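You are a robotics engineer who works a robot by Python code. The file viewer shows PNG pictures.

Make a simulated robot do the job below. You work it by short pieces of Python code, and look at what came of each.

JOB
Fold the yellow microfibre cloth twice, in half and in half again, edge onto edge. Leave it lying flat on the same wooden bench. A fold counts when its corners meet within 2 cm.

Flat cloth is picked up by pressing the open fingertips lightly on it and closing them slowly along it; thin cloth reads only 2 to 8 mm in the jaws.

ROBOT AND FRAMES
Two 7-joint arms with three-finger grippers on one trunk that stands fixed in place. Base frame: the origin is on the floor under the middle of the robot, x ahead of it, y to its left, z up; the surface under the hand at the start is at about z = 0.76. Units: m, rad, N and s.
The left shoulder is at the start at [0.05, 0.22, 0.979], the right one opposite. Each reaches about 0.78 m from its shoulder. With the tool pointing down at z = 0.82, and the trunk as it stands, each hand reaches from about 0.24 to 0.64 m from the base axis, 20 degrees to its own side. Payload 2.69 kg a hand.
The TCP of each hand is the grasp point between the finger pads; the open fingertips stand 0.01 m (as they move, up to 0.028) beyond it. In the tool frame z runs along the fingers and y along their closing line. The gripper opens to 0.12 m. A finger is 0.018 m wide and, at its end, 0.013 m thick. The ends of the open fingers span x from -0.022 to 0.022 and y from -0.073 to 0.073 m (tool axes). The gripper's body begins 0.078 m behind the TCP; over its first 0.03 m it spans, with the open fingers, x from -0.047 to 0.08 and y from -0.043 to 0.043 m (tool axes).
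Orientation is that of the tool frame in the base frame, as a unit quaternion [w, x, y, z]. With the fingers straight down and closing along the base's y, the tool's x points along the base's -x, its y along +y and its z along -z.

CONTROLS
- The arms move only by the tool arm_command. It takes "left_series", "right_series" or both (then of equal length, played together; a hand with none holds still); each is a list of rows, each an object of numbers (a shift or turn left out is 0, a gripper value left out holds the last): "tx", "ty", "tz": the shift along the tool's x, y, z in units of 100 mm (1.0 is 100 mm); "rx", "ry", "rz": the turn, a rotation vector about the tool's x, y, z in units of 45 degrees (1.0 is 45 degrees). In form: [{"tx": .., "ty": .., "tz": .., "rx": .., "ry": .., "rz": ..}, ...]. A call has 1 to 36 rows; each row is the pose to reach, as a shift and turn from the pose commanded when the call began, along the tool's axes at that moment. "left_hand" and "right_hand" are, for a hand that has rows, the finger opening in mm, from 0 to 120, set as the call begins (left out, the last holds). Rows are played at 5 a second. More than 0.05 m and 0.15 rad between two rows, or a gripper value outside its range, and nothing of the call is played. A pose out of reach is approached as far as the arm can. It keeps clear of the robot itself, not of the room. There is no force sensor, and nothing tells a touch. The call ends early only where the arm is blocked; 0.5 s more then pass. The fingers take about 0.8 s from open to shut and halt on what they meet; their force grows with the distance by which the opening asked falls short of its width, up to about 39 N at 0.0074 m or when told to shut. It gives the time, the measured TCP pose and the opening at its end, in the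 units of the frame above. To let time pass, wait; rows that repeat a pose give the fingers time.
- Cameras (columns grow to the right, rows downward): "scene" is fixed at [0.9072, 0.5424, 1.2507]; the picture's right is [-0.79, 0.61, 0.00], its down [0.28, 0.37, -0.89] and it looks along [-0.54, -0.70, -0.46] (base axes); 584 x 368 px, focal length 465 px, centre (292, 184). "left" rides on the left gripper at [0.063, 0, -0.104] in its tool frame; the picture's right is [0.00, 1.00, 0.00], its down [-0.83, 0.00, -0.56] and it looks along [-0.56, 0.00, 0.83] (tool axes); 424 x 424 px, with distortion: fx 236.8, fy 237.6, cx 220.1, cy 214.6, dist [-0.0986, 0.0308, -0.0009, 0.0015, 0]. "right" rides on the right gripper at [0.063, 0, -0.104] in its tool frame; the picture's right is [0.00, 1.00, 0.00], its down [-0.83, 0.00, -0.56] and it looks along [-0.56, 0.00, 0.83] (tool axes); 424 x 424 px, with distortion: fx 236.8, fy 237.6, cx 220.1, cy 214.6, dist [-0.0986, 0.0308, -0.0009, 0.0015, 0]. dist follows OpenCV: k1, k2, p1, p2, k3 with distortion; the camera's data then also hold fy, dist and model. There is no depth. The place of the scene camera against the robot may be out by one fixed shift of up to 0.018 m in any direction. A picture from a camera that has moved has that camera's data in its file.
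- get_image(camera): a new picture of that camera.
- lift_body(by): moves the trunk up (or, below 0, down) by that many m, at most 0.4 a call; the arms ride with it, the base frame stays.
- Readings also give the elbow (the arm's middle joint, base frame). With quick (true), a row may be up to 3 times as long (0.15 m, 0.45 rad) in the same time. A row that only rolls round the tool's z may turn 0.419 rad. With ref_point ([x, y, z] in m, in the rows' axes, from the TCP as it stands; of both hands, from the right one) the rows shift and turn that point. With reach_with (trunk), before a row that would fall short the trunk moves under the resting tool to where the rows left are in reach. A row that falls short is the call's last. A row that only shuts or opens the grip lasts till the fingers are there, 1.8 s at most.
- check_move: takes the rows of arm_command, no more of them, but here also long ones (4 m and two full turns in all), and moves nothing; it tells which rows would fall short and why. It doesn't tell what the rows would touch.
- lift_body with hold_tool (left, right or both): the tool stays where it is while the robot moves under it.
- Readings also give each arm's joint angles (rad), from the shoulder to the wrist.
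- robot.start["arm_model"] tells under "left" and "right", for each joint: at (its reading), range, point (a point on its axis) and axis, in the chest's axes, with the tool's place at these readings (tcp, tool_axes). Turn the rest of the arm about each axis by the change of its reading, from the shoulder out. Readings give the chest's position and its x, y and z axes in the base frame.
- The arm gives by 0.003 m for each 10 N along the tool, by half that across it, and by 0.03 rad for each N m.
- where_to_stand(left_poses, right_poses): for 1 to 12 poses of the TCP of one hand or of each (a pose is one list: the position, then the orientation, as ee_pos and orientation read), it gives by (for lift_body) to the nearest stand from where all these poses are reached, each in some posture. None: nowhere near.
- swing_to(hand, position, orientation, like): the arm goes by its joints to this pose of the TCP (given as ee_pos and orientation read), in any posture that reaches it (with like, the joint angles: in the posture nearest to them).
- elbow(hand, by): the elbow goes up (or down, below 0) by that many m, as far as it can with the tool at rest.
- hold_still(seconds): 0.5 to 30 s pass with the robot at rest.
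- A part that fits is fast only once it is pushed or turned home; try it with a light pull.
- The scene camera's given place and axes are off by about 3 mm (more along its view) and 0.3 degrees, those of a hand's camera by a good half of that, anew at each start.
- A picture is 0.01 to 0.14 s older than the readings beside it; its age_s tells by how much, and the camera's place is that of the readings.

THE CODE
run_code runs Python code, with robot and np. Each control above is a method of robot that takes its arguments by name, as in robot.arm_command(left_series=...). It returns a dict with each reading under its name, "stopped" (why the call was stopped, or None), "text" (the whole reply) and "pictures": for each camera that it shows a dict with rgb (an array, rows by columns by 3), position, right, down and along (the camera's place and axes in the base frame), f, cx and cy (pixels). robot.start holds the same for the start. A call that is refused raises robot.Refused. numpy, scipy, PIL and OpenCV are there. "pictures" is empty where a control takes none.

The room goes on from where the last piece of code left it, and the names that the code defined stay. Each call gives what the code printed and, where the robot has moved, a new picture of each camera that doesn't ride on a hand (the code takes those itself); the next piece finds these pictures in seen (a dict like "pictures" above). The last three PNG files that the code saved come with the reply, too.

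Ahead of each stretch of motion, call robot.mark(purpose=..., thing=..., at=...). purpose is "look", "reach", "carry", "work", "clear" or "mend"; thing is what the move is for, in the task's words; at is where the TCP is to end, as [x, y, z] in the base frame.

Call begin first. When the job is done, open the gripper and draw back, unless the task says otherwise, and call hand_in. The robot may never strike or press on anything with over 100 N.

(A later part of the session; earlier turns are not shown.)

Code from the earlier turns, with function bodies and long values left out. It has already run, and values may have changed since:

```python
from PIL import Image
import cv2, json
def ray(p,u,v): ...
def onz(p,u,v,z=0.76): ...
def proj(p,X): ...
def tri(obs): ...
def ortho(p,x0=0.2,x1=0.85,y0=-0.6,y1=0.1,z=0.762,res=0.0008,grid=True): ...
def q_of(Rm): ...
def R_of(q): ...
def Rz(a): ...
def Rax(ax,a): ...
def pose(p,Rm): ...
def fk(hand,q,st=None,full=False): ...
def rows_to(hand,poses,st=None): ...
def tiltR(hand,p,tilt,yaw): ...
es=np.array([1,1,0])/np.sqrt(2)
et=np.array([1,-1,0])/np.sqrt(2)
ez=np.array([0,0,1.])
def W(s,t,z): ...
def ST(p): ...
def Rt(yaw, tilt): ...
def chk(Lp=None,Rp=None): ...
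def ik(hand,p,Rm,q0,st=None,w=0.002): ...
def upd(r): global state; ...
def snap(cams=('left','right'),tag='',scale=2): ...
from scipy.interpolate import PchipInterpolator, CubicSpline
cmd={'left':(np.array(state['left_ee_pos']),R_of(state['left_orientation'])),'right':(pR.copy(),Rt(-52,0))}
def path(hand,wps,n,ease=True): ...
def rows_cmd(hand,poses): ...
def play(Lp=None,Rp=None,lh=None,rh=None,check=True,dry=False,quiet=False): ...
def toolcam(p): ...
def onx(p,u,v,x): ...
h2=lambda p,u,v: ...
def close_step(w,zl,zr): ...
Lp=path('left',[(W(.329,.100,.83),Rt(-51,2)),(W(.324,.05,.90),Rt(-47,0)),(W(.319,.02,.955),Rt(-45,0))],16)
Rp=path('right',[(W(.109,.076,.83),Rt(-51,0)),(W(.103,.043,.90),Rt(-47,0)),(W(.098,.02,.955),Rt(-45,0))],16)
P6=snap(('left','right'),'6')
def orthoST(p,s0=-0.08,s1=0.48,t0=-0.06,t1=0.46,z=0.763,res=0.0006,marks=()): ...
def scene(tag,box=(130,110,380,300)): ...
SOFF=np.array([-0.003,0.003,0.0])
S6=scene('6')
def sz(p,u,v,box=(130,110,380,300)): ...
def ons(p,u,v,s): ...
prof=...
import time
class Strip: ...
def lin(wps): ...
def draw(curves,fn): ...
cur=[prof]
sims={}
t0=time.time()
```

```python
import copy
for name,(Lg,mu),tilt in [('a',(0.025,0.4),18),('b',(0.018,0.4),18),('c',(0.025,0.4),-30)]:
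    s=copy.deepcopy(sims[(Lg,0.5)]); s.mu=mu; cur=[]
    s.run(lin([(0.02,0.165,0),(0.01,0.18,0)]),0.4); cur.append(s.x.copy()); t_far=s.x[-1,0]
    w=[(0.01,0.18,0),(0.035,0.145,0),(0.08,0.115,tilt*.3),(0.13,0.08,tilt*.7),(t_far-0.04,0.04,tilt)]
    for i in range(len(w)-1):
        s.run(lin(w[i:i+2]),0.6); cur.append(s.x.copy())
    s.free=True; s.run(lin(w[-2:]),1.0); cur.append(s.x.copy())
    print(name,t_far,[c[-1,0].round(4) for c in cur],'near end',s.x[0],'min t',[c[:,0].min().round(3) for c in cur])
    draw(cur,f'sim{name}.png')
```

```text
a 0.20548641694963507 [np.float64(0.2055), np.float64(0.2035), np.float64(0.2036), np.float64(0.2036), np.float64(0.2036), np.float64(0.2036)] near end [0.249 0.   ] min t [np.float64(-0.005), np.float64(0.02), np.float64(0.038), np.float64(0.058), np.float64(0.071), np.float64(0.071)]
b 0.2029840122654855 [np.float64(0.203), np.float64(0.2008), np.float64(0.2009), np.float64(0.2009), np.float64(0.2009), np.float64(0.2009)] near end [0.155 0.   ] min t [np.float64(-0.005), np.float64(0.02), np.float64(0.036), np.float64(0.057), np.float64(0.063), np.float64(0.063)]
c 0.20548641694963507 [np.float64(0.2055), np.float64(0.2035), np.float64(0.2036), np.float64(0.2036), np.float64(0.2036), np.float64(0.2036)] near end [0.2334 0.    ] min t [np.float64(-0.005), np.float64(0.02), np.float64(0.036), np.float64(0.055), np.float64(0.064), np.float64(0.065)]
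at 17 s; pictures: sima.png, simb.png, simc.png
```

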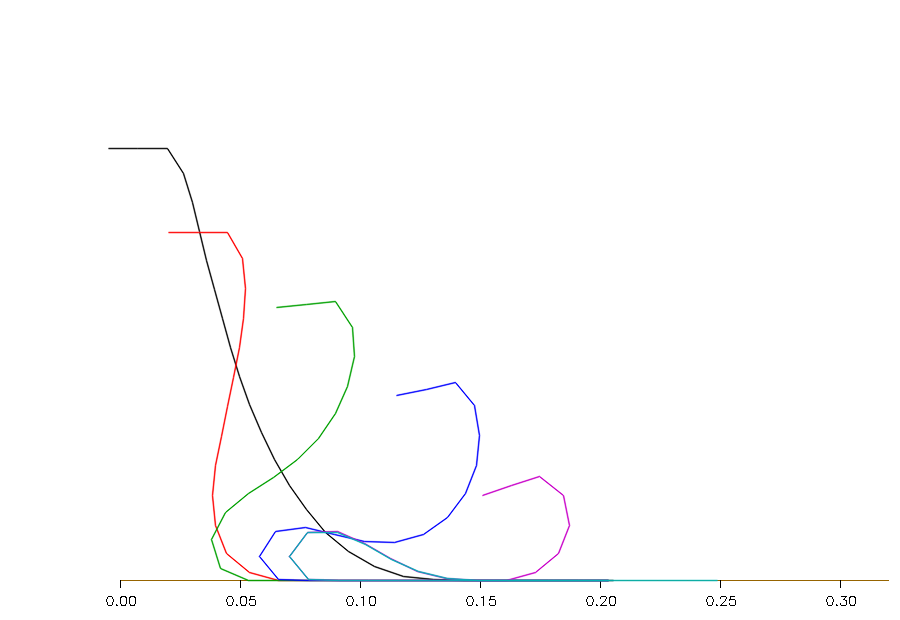

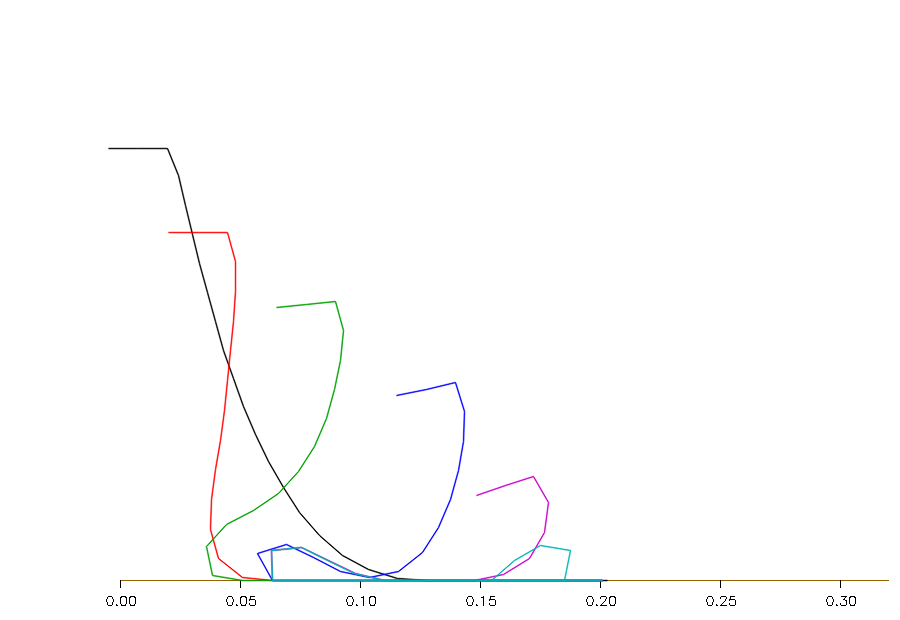

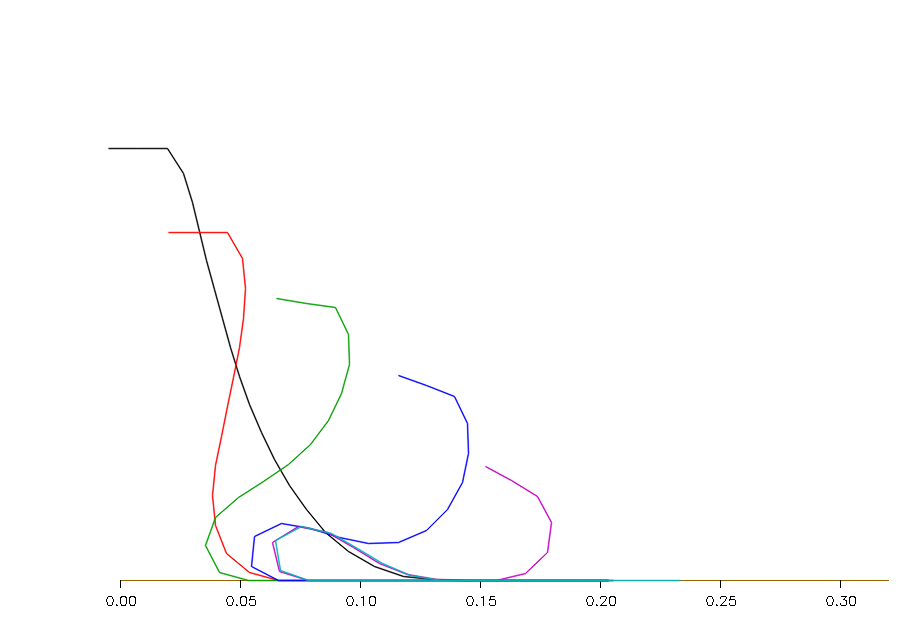

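```python
import os
print(os.cpu_count())
base={}
t0=time.time()
for Lg in (0.018,0.022,0.027):
    s=copy.deepcopy(sims[(0.025,0.5)]); s.B=9.81*Lg**3; s.mu=0.45
    s.run(lin([(0.02,0.165,0),(0.02,0.165,0)]),0.3)
    s.run(lin([(0.02,0.165,0),(0.04,0.135,0),(0.075,0.105,0)]),0.8)
    base[Lg]=s
def trial(Lg,back,h,tilt):
    s=copy.deepcopy(base[Lg]); tf=s.x[-1,0]
    w=[(0.075,0.105,0),(tf-back-0.02,(h+0.105)/2,tilt*.6),(tf-back,h,tilt)]
    s.run(lin(w),0.7); c=s.x.copy(); s.free=True; s.run(lin(w),0.6)
    return round(s.x[0,0]-s.x[-1,0],3),round(s.x[:,0].min()-s.x[-1,0],3),round(s.x[:,1].max(),3)
for Lg in (0.018,0.022,0.027):
    for back,h,tilt in [(0.085,0.06,0),(0.075,0.035,0),(0.065,0.02,0),(0.055,0.035,-45)]:
        print(Lg,back,h,tilt,trial(Lg,back,h,tilt),round(time.time()-t0))
```

```text
2
0.018 0.085 0.06 0 (np.float64(-0.096), np.float64(-0.157), np.float64(0.016)) 4
0.018 0.075 0.035 0 (np.float64(-0.083), np.float64(-0.161), np.float64(0.015)) 5
0.018 0.065 0.02 0 (np.float64(-0.061), np.float64(-0.159), np.float64(0.022)) 6
0.018 0.055 0.035 -45 (np.float64(0.008), np.float64(-0.152), np.float64(0.014)) 7
0.022 0.085 0.06 0 (np.float64(-0.023), np.float64(-0.152), np.float64(0.04)) 8
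0.022 0.075 0.035 0 (np.float64(0.0), np.float64(-0.156), np.float64(0.018)) 9
0.022 0.065 0.02 0 (np.float64(0.005), np.float64(-0.153), np.float64(0.019)) 10
0.022 0.055 0.035 -45 (np.float64(0.009), np.float64(-0.149), np.float64(0.019)) 11
0.027 0.085 0.06 0 (np.float64(0.01), np.float64(-0.148), np.float64(0.024)) 12
0.027 0.075 0.035 0 (np.float64(0.006), np.float64(-0.15), np.float64(0.024)) 13
0.027 0.065 0.02 0 (np.float64(0.011), np.float64(-0.148), np.float64(0.024)) 14
0.027 0.055 0.035 -45 (np.float64(0.011), np.float64(-0.148), np.float64(0.024)) 15
at 17 s; pictures: none, as the robot has not moved
```

```python
def tip(s,t,h,yaw,tilt):
    Rm=Rt(yaw,tilt); return (W(s,t,0.763+h)-0.027*Rm[:,2],Rm)
def two(wl,wr,n):
    return path('left',wl,n),path('right',wr,n)
Lp,Rp=two([tip(.319,.005,.185,-45,0),tip(.318,.02,.145,-45,0),tip(.317,.05,.108,-45,0),tip(.316,.085,.068,-45,-3)],
          [tip(.098,.005,.185,-45,0),tip(.097,.02,.145,-45,-4),tip(.096,.05,.108,-45,-10),tip(.095,.087,.068,-45,-18)],18)
print(play(Lp,Rp,dry=True))
for tl in (-10,-5,0,5):
  for tr in (-45,):
    a,b=two([tip(.317,.05,.108,-45,0),tip(.316,.12,.03,-45,tl)],[tip(.096,.05,.108,-45,-10),tip(.095,.135,.035,-45,tr)],8)
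    print(tl,tr,play(a,b,dry=True))
print(np.array([np.r_[ST(p),p[2]] for p,_ in Lp]))
```

```text
every row is in reach
-10 -45 left hand would fall short: row 6, 7, 8 (row 6: the arm is stretched; short by 0.012 m and 0.017 rad; no clear posture reaches the last pose from here; it does with the tool turned by [0.0, -0.524, -0.07] rad about the base axes; with reach_with the robot looks for a place from which the rows are in reach)
-5 -45 left hand would fall short: row 7, 8 (row 7: the arm would meet the robot's body; short by 0.013 m and 0.017 rad; no clear posture reaches the last pose from here; it does with the tool turned by [-0.192, -0.192, 0.0] rad about the base axes; with reach_with the robot looks for a place from which the rows are in reach)
0 -45 every row is in reach
5 -45 every row is in reach
[[0.319  0.0161 0.9608]
 [0.319  0.0111 0.9674]
 [0.319  0.0066 0.9731]
 [0.319  0.005  0.9748]
 [0.3189 0.0069 0.9691]
 [0.3186 0.0111 0.9566]
 [0.3182 0.0169 0.9416]
 [0.3178 0.0232 0.9297]
 [0.3176 0.0312 0.919 ]
 [0.3173 0.0402 0.9088]
 [0.317  0.0489 0.8993]
 [0.3168 0.0566 0.8904]
 [0.3166 0.0637 0.8824]
 [0.3164 0.0701 0.8753]
 [0.3163 0.0756 0.8693]
 [0.3162 0.0802 0.8644]
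 [0.3161 0.0838 0.8606]
 [0.316  0.0864 0.858 ]]
at 17 s; pictures: scene
```

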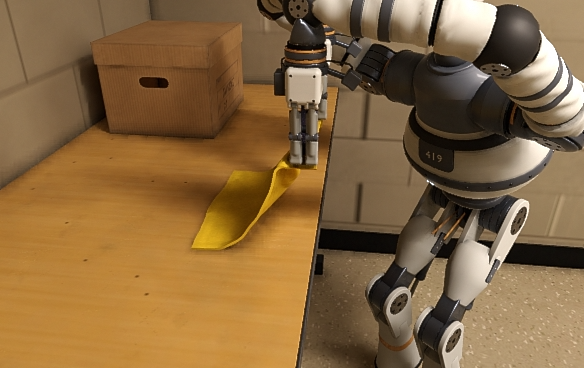

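```python
robot.mark(purpose='work',thing='first fold of the yellow cloth, near edge onto far edge',at=tip(.316,.12,.03,-45,0)[0].tolist())
r=play(Lp,Rp)
P7=snap(('left','right'),'7'); S7=scene('7')
```

```text
t=21.5 left [ 0.4972 -0.0491  0.8585] err mm [0.7 0.6 0.5] rot [-0.001 -0.009  0.   ] open 0.0045
t=21.5 right [ 0.3457 -0.2133  0.8548] err mm [-0.9 -1.1 -1.9] rot [ 0.002 -0.004  0.   ] open 0.0063
at 21 s; pictures: scene, left7.png, right7.png, sz7.png
```

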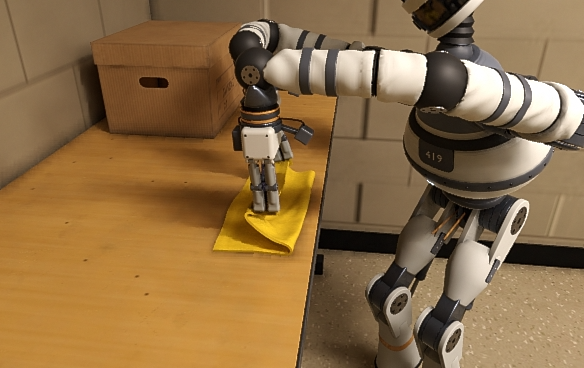

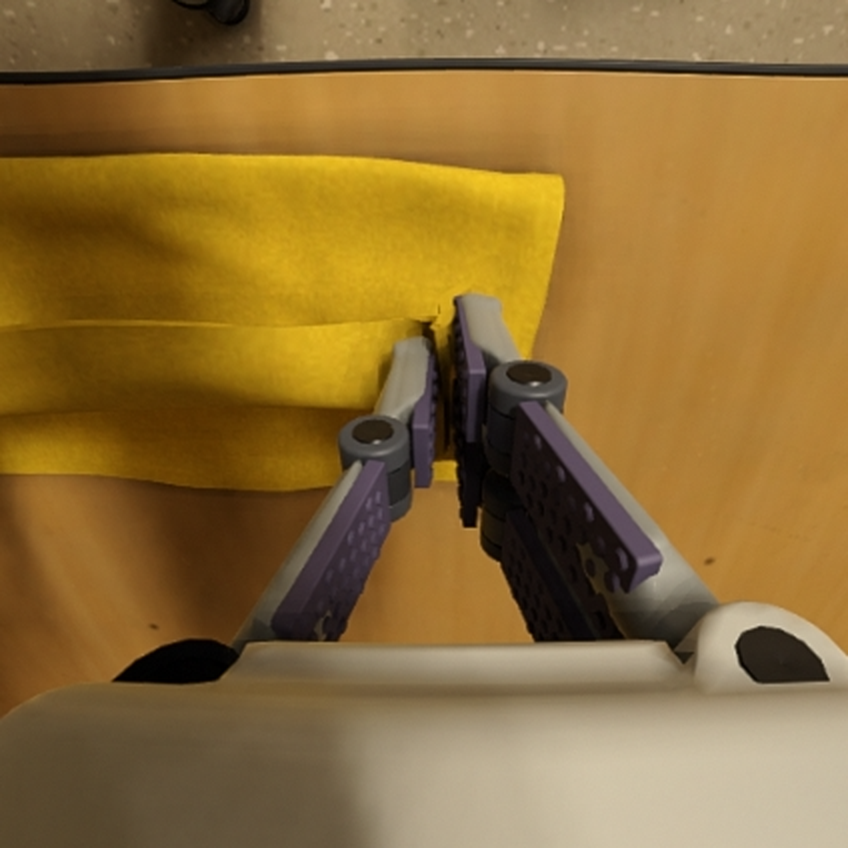

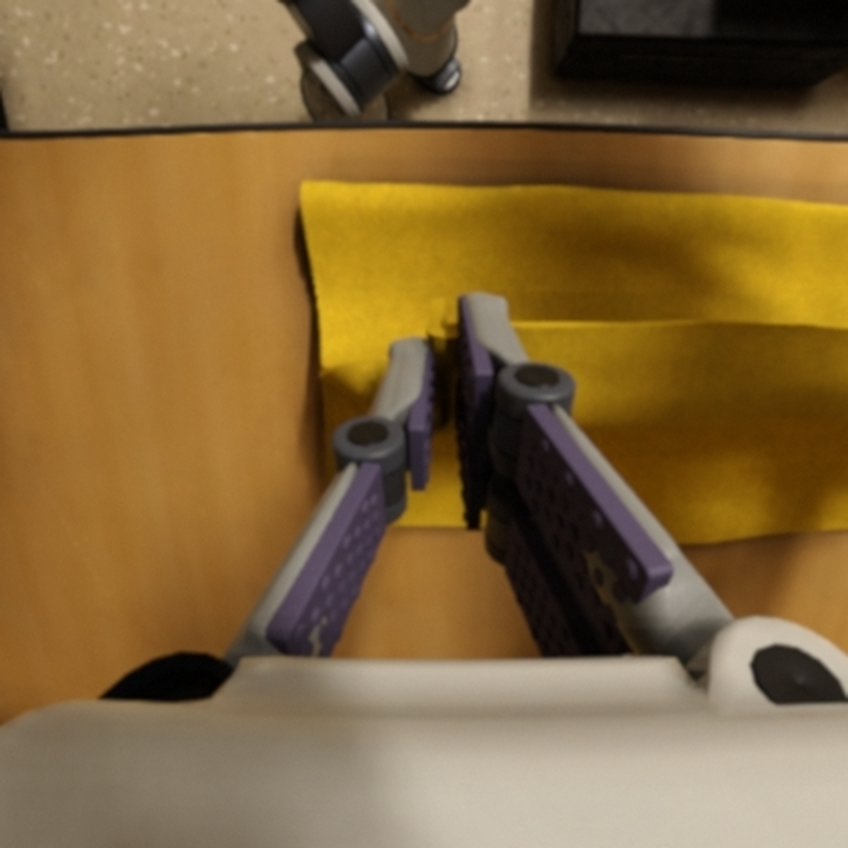

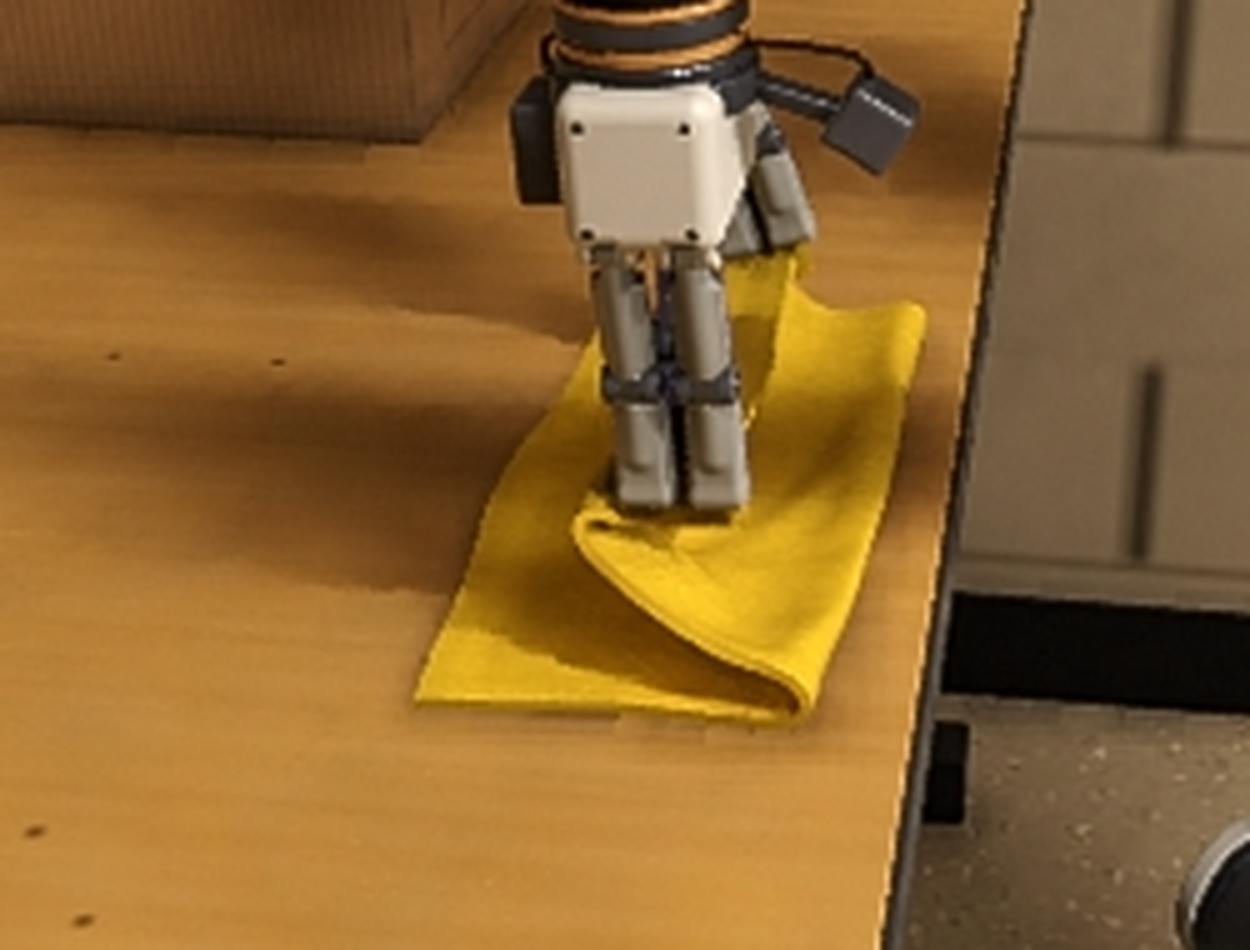

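```python
print('C scene',ST(onz(*sz(S7,415,700),.764)))
print('far L',[ST(onz(*h2(P7['left'],u,v),.764)) for u,v in [(10,472),(120,477),(270,491),(440,481)]])
print('far R',[ST(onz(*h2(P7['right'],u,v),.764)) for u,v in [(420,525),(690,543),(840,528)]])
print('fold L',[ST(onz(*h2(P7['left'],u,v),.772)) for u,v in [(10,156),(180,152),(350,156),(500,172),(562,176)]])
print('fold R',[ST(onz(*h2(P7['right'],u,v),.772)) for u,v in [(302,181),(400,183),(550,185),(700,194),(840,205)]])
prof=np.array([ons(*sz(S7,u,v),s) for u,v,s in [(415,700,.369),(600,710,.369),(790,718,.369),(808,705,.369),(795,680,.369),(750,660,.367),(680,630,.362),(620,585,.355),(580,545,.345),(578,520,.34),(610,512,.335),(735,515,.33)]])
print(prof)
cur=[prof]
for Lg in (0.018,0.022,0.027):
    s=copy.deepcopy(sims[(0.025,0.5)]); s.B=9.81*Lg**3; s.mu=0.45
    s.run(lin([(0.02,0.165,0),(0.005,0.185,0)]),0.5)
    s.run(lin([(0.005,0.185,0),(0.02,0.145,0),(0.05,0.108,0),(0.085,0.068,-3)]),1.2); base[Lg]=s; cur.append(s.x.copy())
draw(cur,'sim.png')
Image.fromarray(orthoST(P7['left'],t1=0.3)).save('oL.png');Image.fromarray(orthoST(P7['right'],t1=0.3)).save('oR.png')
```

```text
C scene [0.3695 0.1806]
far L [array([0.0706, 0.1761]), array([0.137 , 0.1791]), array([0.2215, 0.1881]), array([0.3147, 0.1814])]
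far R [array([0.0849, 0.1769]), array([0.2232, 0.188 ]), array([0.3048, 0.181 ])]
fold L [array([0.154 , 0.0242]), array([0.2203, 0.0255]), array([0.2833, 0.0292]), array([0.3378, 0.0351]), array([0.3608, 0.0363])]
fold R [array([0.0391, 0.0233]), array([0.0783, 0.0245]), array([0.1379, 0.0248]), array([0.1996, 0.0262]), array([0.2606, 0.0282])]
[[0.1808 0.0016]
 [0.1136 0.0035]
 [0.0461 0.0063]
 [0.0397 0.0124]
 [0.0443 0.0225]
 [0.0602 0.028 ]
 [0.0855 0.035 ]
 [0.1076 0.0472]
 [0.1236 0.0561]
 [0.1251 0.0632]
 [0.1146 0.0643]
 [0.0708 0.0635]]
at 21 s; pictures: sim.png, oL.png, oR.png
```

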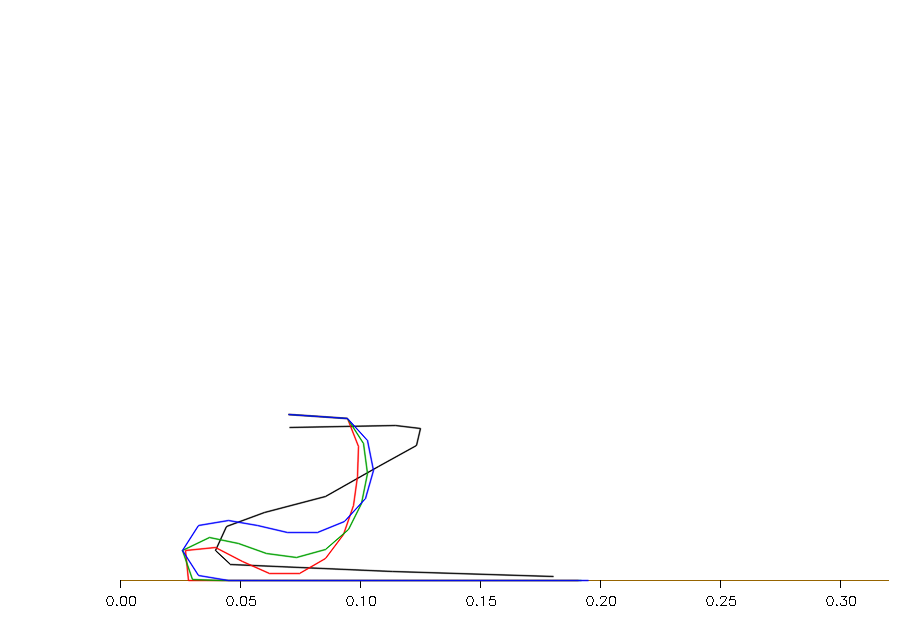

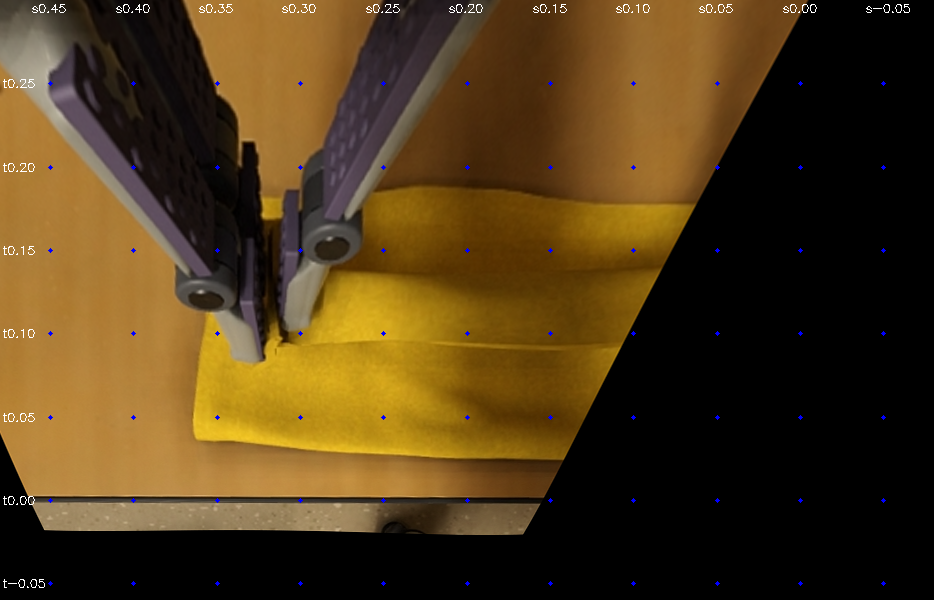

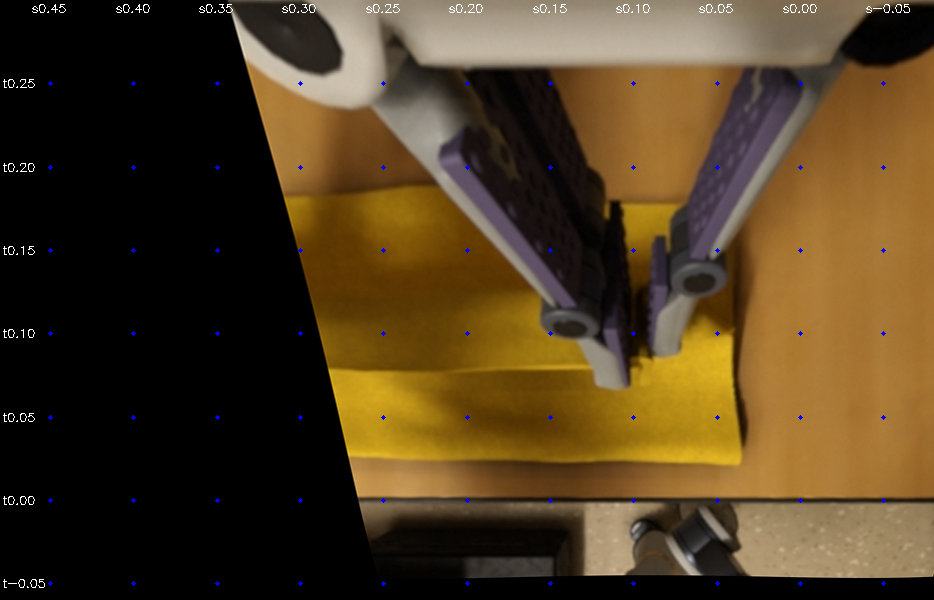

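```python
for tl in (-12,-9,-6,-3):
    Lp,Rp=two([tip(.316,.095,.032,-45,tl)],[tip(.095,.107,.037,-45,-45)],8)
    t=play(Lp,Rp,dry=True); print(tl,t)
    if 'every' in t: break
r=play(Lp,Rp)
P8=snap(('left','right'),'8'); S8=scene('8')
```

```text
-12 left hand would fall short: row 4, 5, 6, 7, 8 (row 4: the arm would meet the robot's body; short by 0.004 m and 0.017 rad; no clear posture reaches the last pose from here; it does with the tool turned by [0.0, -0.524, -0.07] rad about the base axes; with reach_with the robot looks for a place from which the rows are in reach)
-9 left hand would fall short: row 5, 6, 7, 8 (row 5: the arm would meet the robot's body; short by 0.004 m and 0.017 rad; no clear posture reaches the last pose from here; it does with the tool turned by [0.0, -0.262, -0.035] rad about the base axes; with reach_with the robot looks for a place from which the rows are in reach)
-6 every row is in reach
t=23.9 left [ 0.5055 -0.0583  0.8224] err mm [ 0.9 -0.6  0.5] rot [ 0.001 -0.008  0.001] open 0.0045
t=23.9 right [ 0.3674 -0.2342  0.8194] err mm [-0.9 -0.2  0.3] rot [ 0.003 -0.002 -0.   ] open 0.006
at 24 s; pictures: scene, left8.png, right8.png, sz8.png
```

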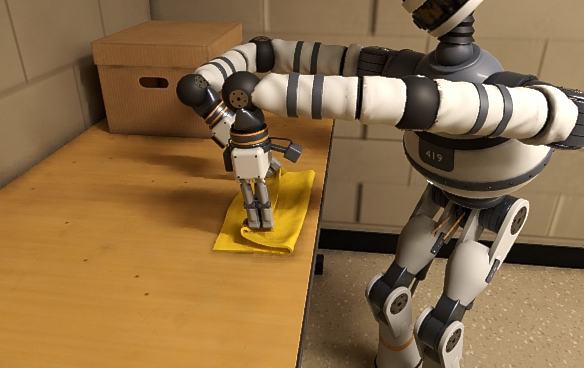

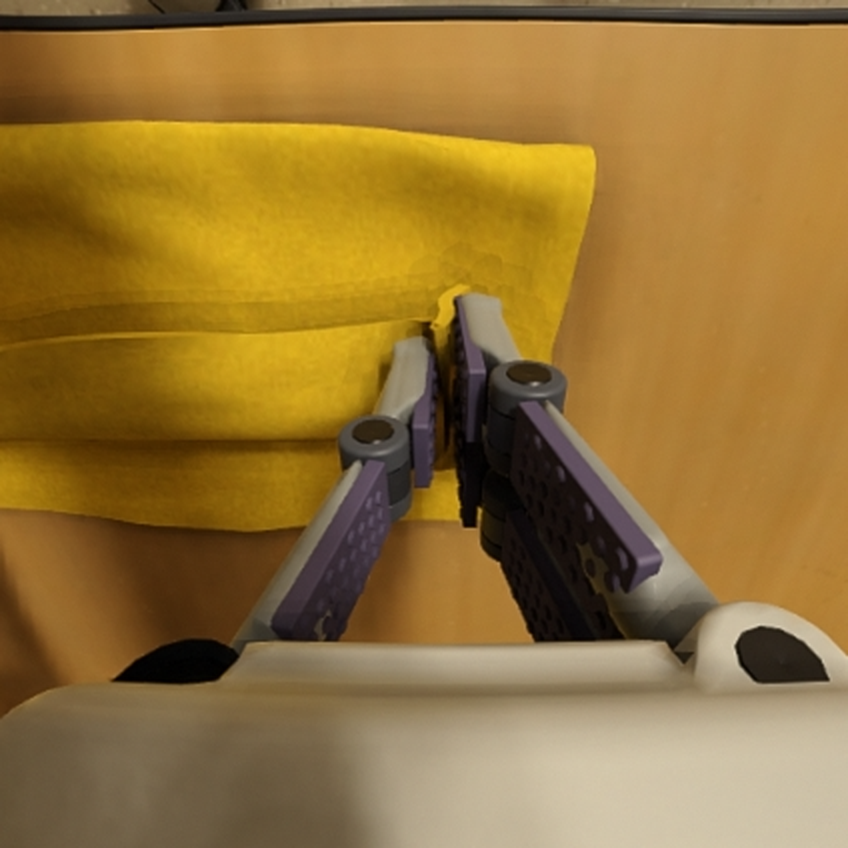

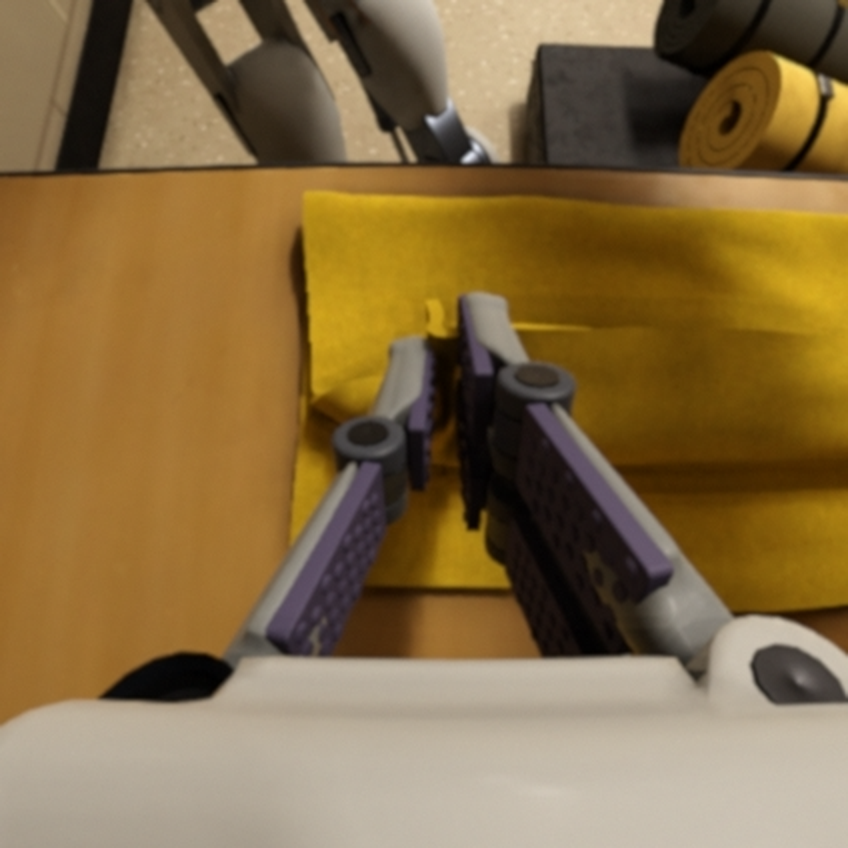

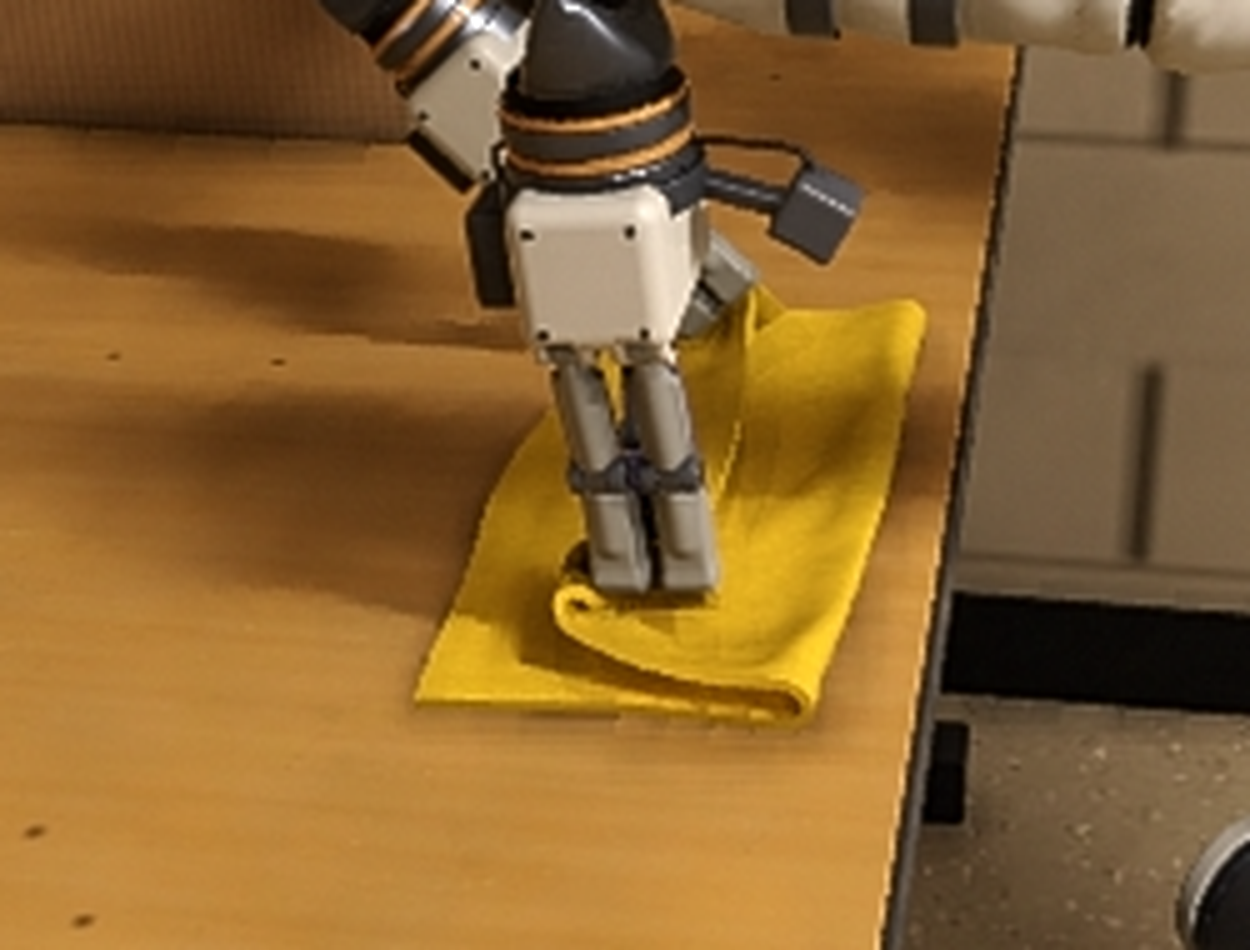

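```python
def foldline(Pp):
    out=[]
    for c in ('left','right'):
        p=Pp[c]; im=p['rgb'].astype(float); ratio=(im[...,2]+1)/(im[...,0]+1); g=(im[...,1]+1)/(im[...,0]+1)
        m=(ratio<0.2)&(g>0.68)
        row=[]
        for u in ([5,60,110,170,220,260,290] if c=='left' else [158,200,260,320,380,420]):
            col=m[:,u]; idx=[v for v in range(40,200) if col[v:v+6].all()]
            if idx: row.append(ST(onz(p,u,idx[0]-.5,.773)).round(4).tolist())
        out.append(row)
    return out
print(foldline(P8))
Lp,Rp=two([tip(.317,.086,.035,-45,-8)],[tip(.095,.103,.038,-45,-47)],3)
r=play(Lp,Rp)
P9=snap(('left','right'),'9'); S9=scene('9'); print(foldline(P9))
```

```text
[[[0.1868, 0.0252], [0.2207, 0.0262], [0.2511, 0.028], [0.2867, 0.0298], [0.3158, 0.0329], [0.3394, 0.0355], [0.3572, 0.0353]], [[0.0437, 0.0261], [0.0775, 0.0284], [0.1252, 0.027], [0.1734, 0.031], [0.2238, 0.0315], [0.2585, 0.0318]]]
t=24.9 left [ 0.5018 -0.0508  0.8242] err mm [ 2.2  0.5 -0.5] rot [-0.001  0.004 -0.002] open 0.0045
t=24.9 right [ 0.3649 -0.2318  0.8192] err mm [-1.1 -0.2 -0.2] rot [-0.     0.002 -0.005] open 0.006
[[[0.1783, 0.026], [0.2153, 0.0267], [0.2481, 0.0286], [0.2862, 0.0304], [0.3174, 0.0331], [0.3424, 0.0342], [0.3615, 0.0351]], [[0.0434, 0.0256], [0.0776, 0.0278], [0.124, 0.0749], [0.1747, 0.0312], [0.226, 0.0317], [0.2614, 0.0319]]]
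at 25 s; pictures: scene, left9.png, right9.png, sz9.png
```

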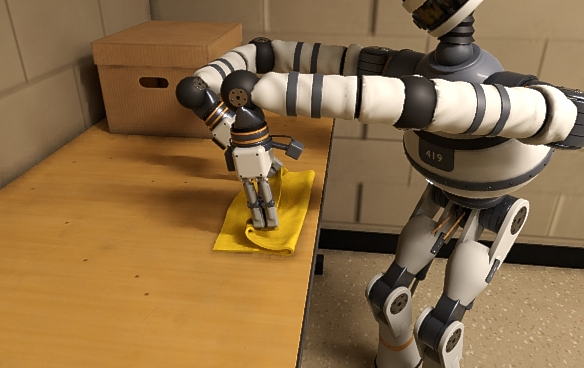

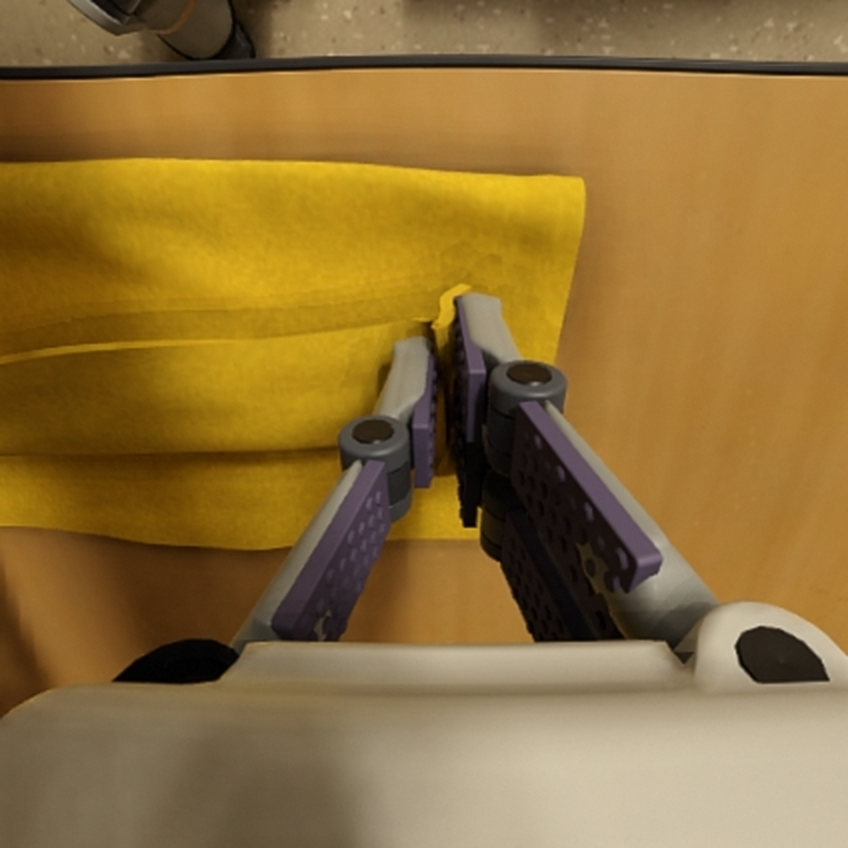

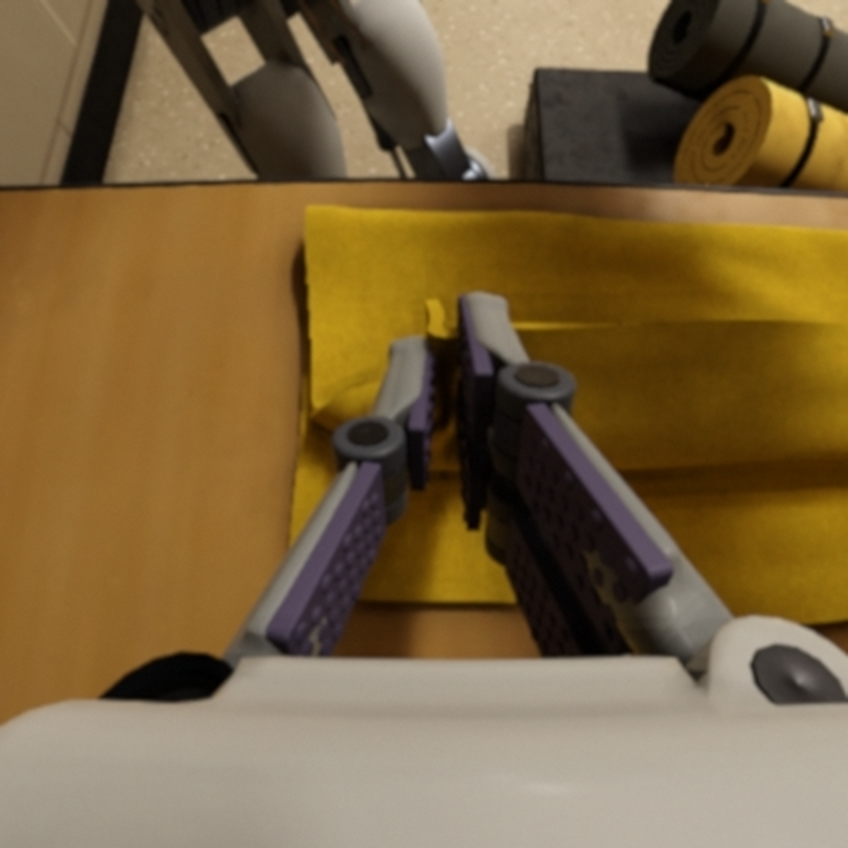

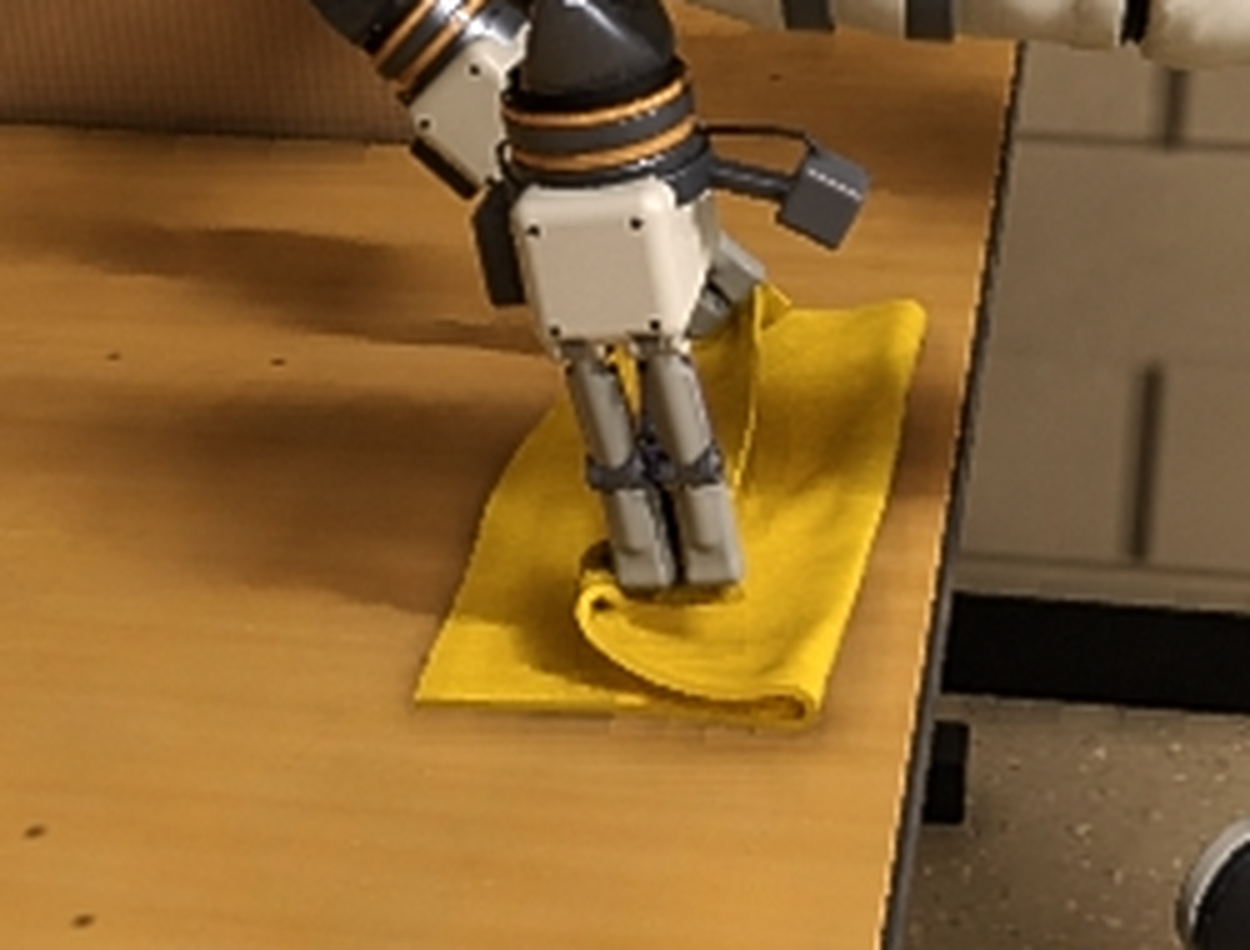

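```python
robot.mark(purpose='mend',thing='roll the first fold line back to the middle of the cloth',at=tip(.317,.058,.082,-45,-8)[0].tolist())
Lp,Rp=two([tip(.317,.078,.066,-45,-8),tip(.317,.058,.082,-45,-8)],[tip(.095,.088,.068,-45,-42),tip(.095,.068,.084,-45,-36)],7)
r=play(Lp,Rp)
P10=snap(('left','right'),'10'); S10=scene('10'); print(foldline(P10))
print('C scene',ST(onz(*sz(S10,415,700),.764)))
```

```text
t=26.9 left [ 0.4804 -0.0309  0.8707] err mm [ 0.6  0.6 -1. ] rot [-0.     0.001 -0.002] open 0.0045
t=26.9 right [ 0.3394 -0.2051  0.8697] err mm [ 0.9 -1.   0.9] rot [-0.004  0.001 -0.001] open 0.0065
[[[0.1269, 0.023], [0.1788, 0.0232], [0.2241, 0.0233], [0.2755, 0.0264], [0.3176, 0.0294], [0.3514, 0.0302]], [[0.0748, 0.0245], [0.131, 0.0231], [0.1884, 0.0259]]]
C scene [0.3695 0.1806]
at 27 s; pictures: scene, left10.png, right10.png, sz10.png
```

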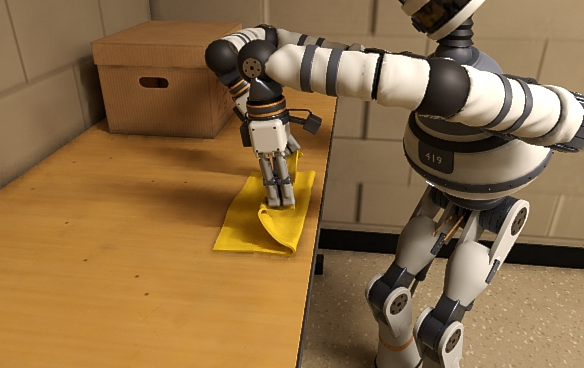

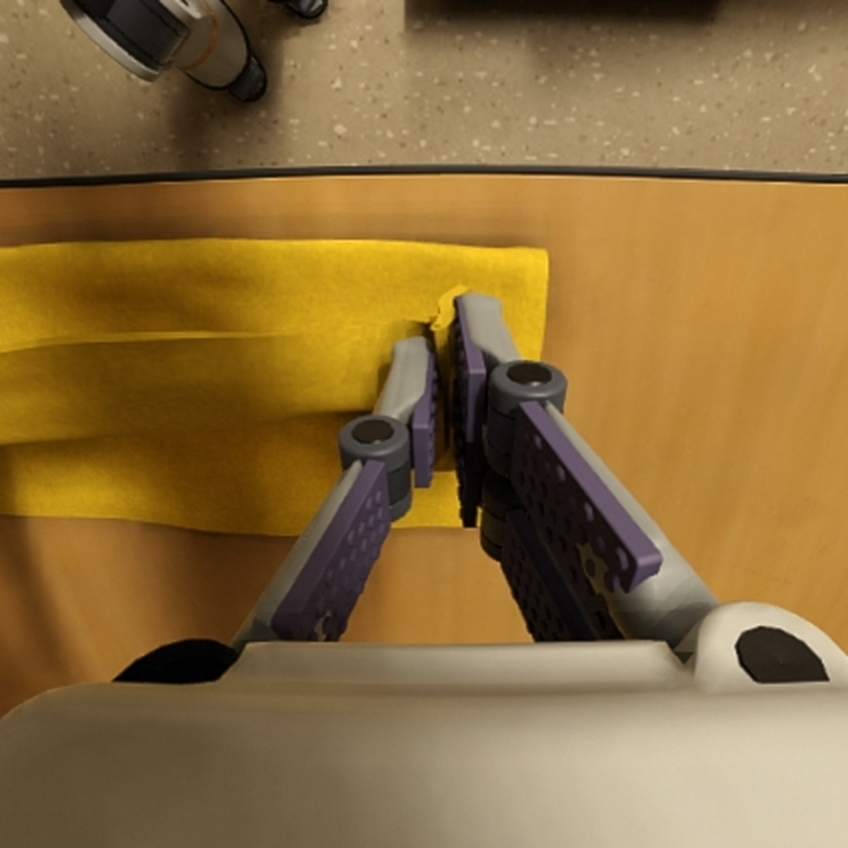

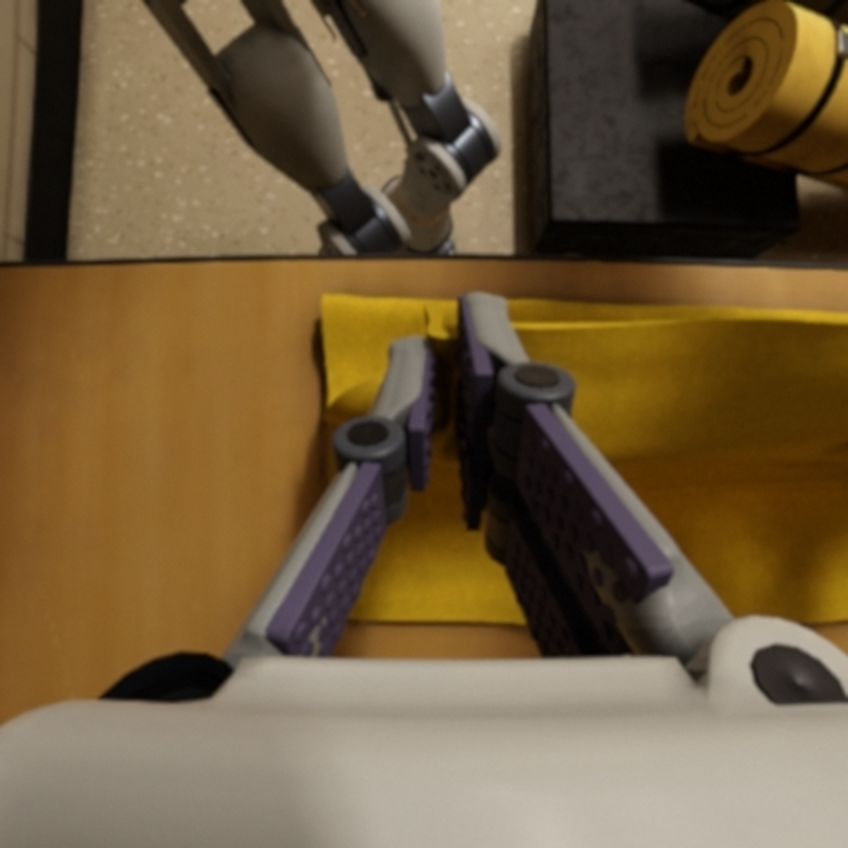

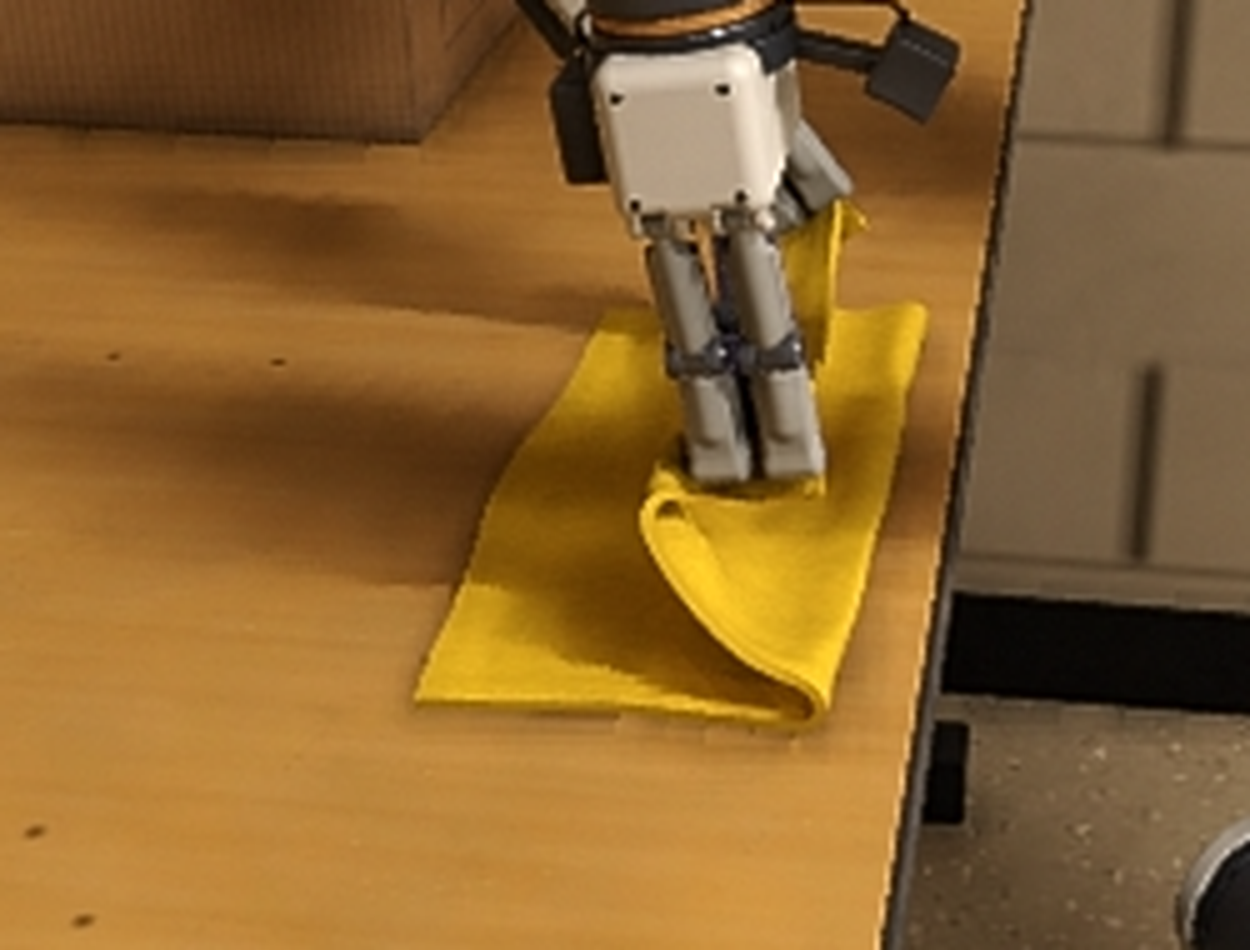

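```python
robot.mark(purpose='work',thing='lay the near edge onto the far edge of the yellow cloth',at=tip(.317,.086,.030,-45,-8)[0].tolist())
Lp,Rp=two([tip(.317,.064,.052,-45,-10),tip(.317,.086,.030,-45,-8)],[tip(.095,.077,.056,-45,-44),tip(.095,.105,.034,-45,-50)],8)
r=play(Lp,Rp)
P11=snap(('left','right'),'11'); S11=scene('11'); print(foldline(P11))
```

```text
t=29.0 left [ 0.5001 -0.0512  0.8195] err mm [ 0.5  0.1 -0.2] rot [-0.006 -0.001  0.002] open 0.0045
t=29.0 right [ 0.3659 -0.2322  0.8144] err mm [-2.1  1.5  0. ] rot [ 0.006  0.001 -0.002] open 0.006
[[[0.1836, 0.0255], [0.2195, 0.0252], [0.2509, 0.0277], [0.2875, 0.029], [0.3175, 0.0312], [0.3415, 0.0323], [0.3596, 0.0316]], [[0.0436, 0.0243], [0.0784, 0.0278], [0.1273, 0.0253], [0.1765, 0.0308], [0.2419, -0.0287], [0.2641, 0.0308]]]
at 29 s; pictures: scene, left11.png, right11.png, sz11.png
```

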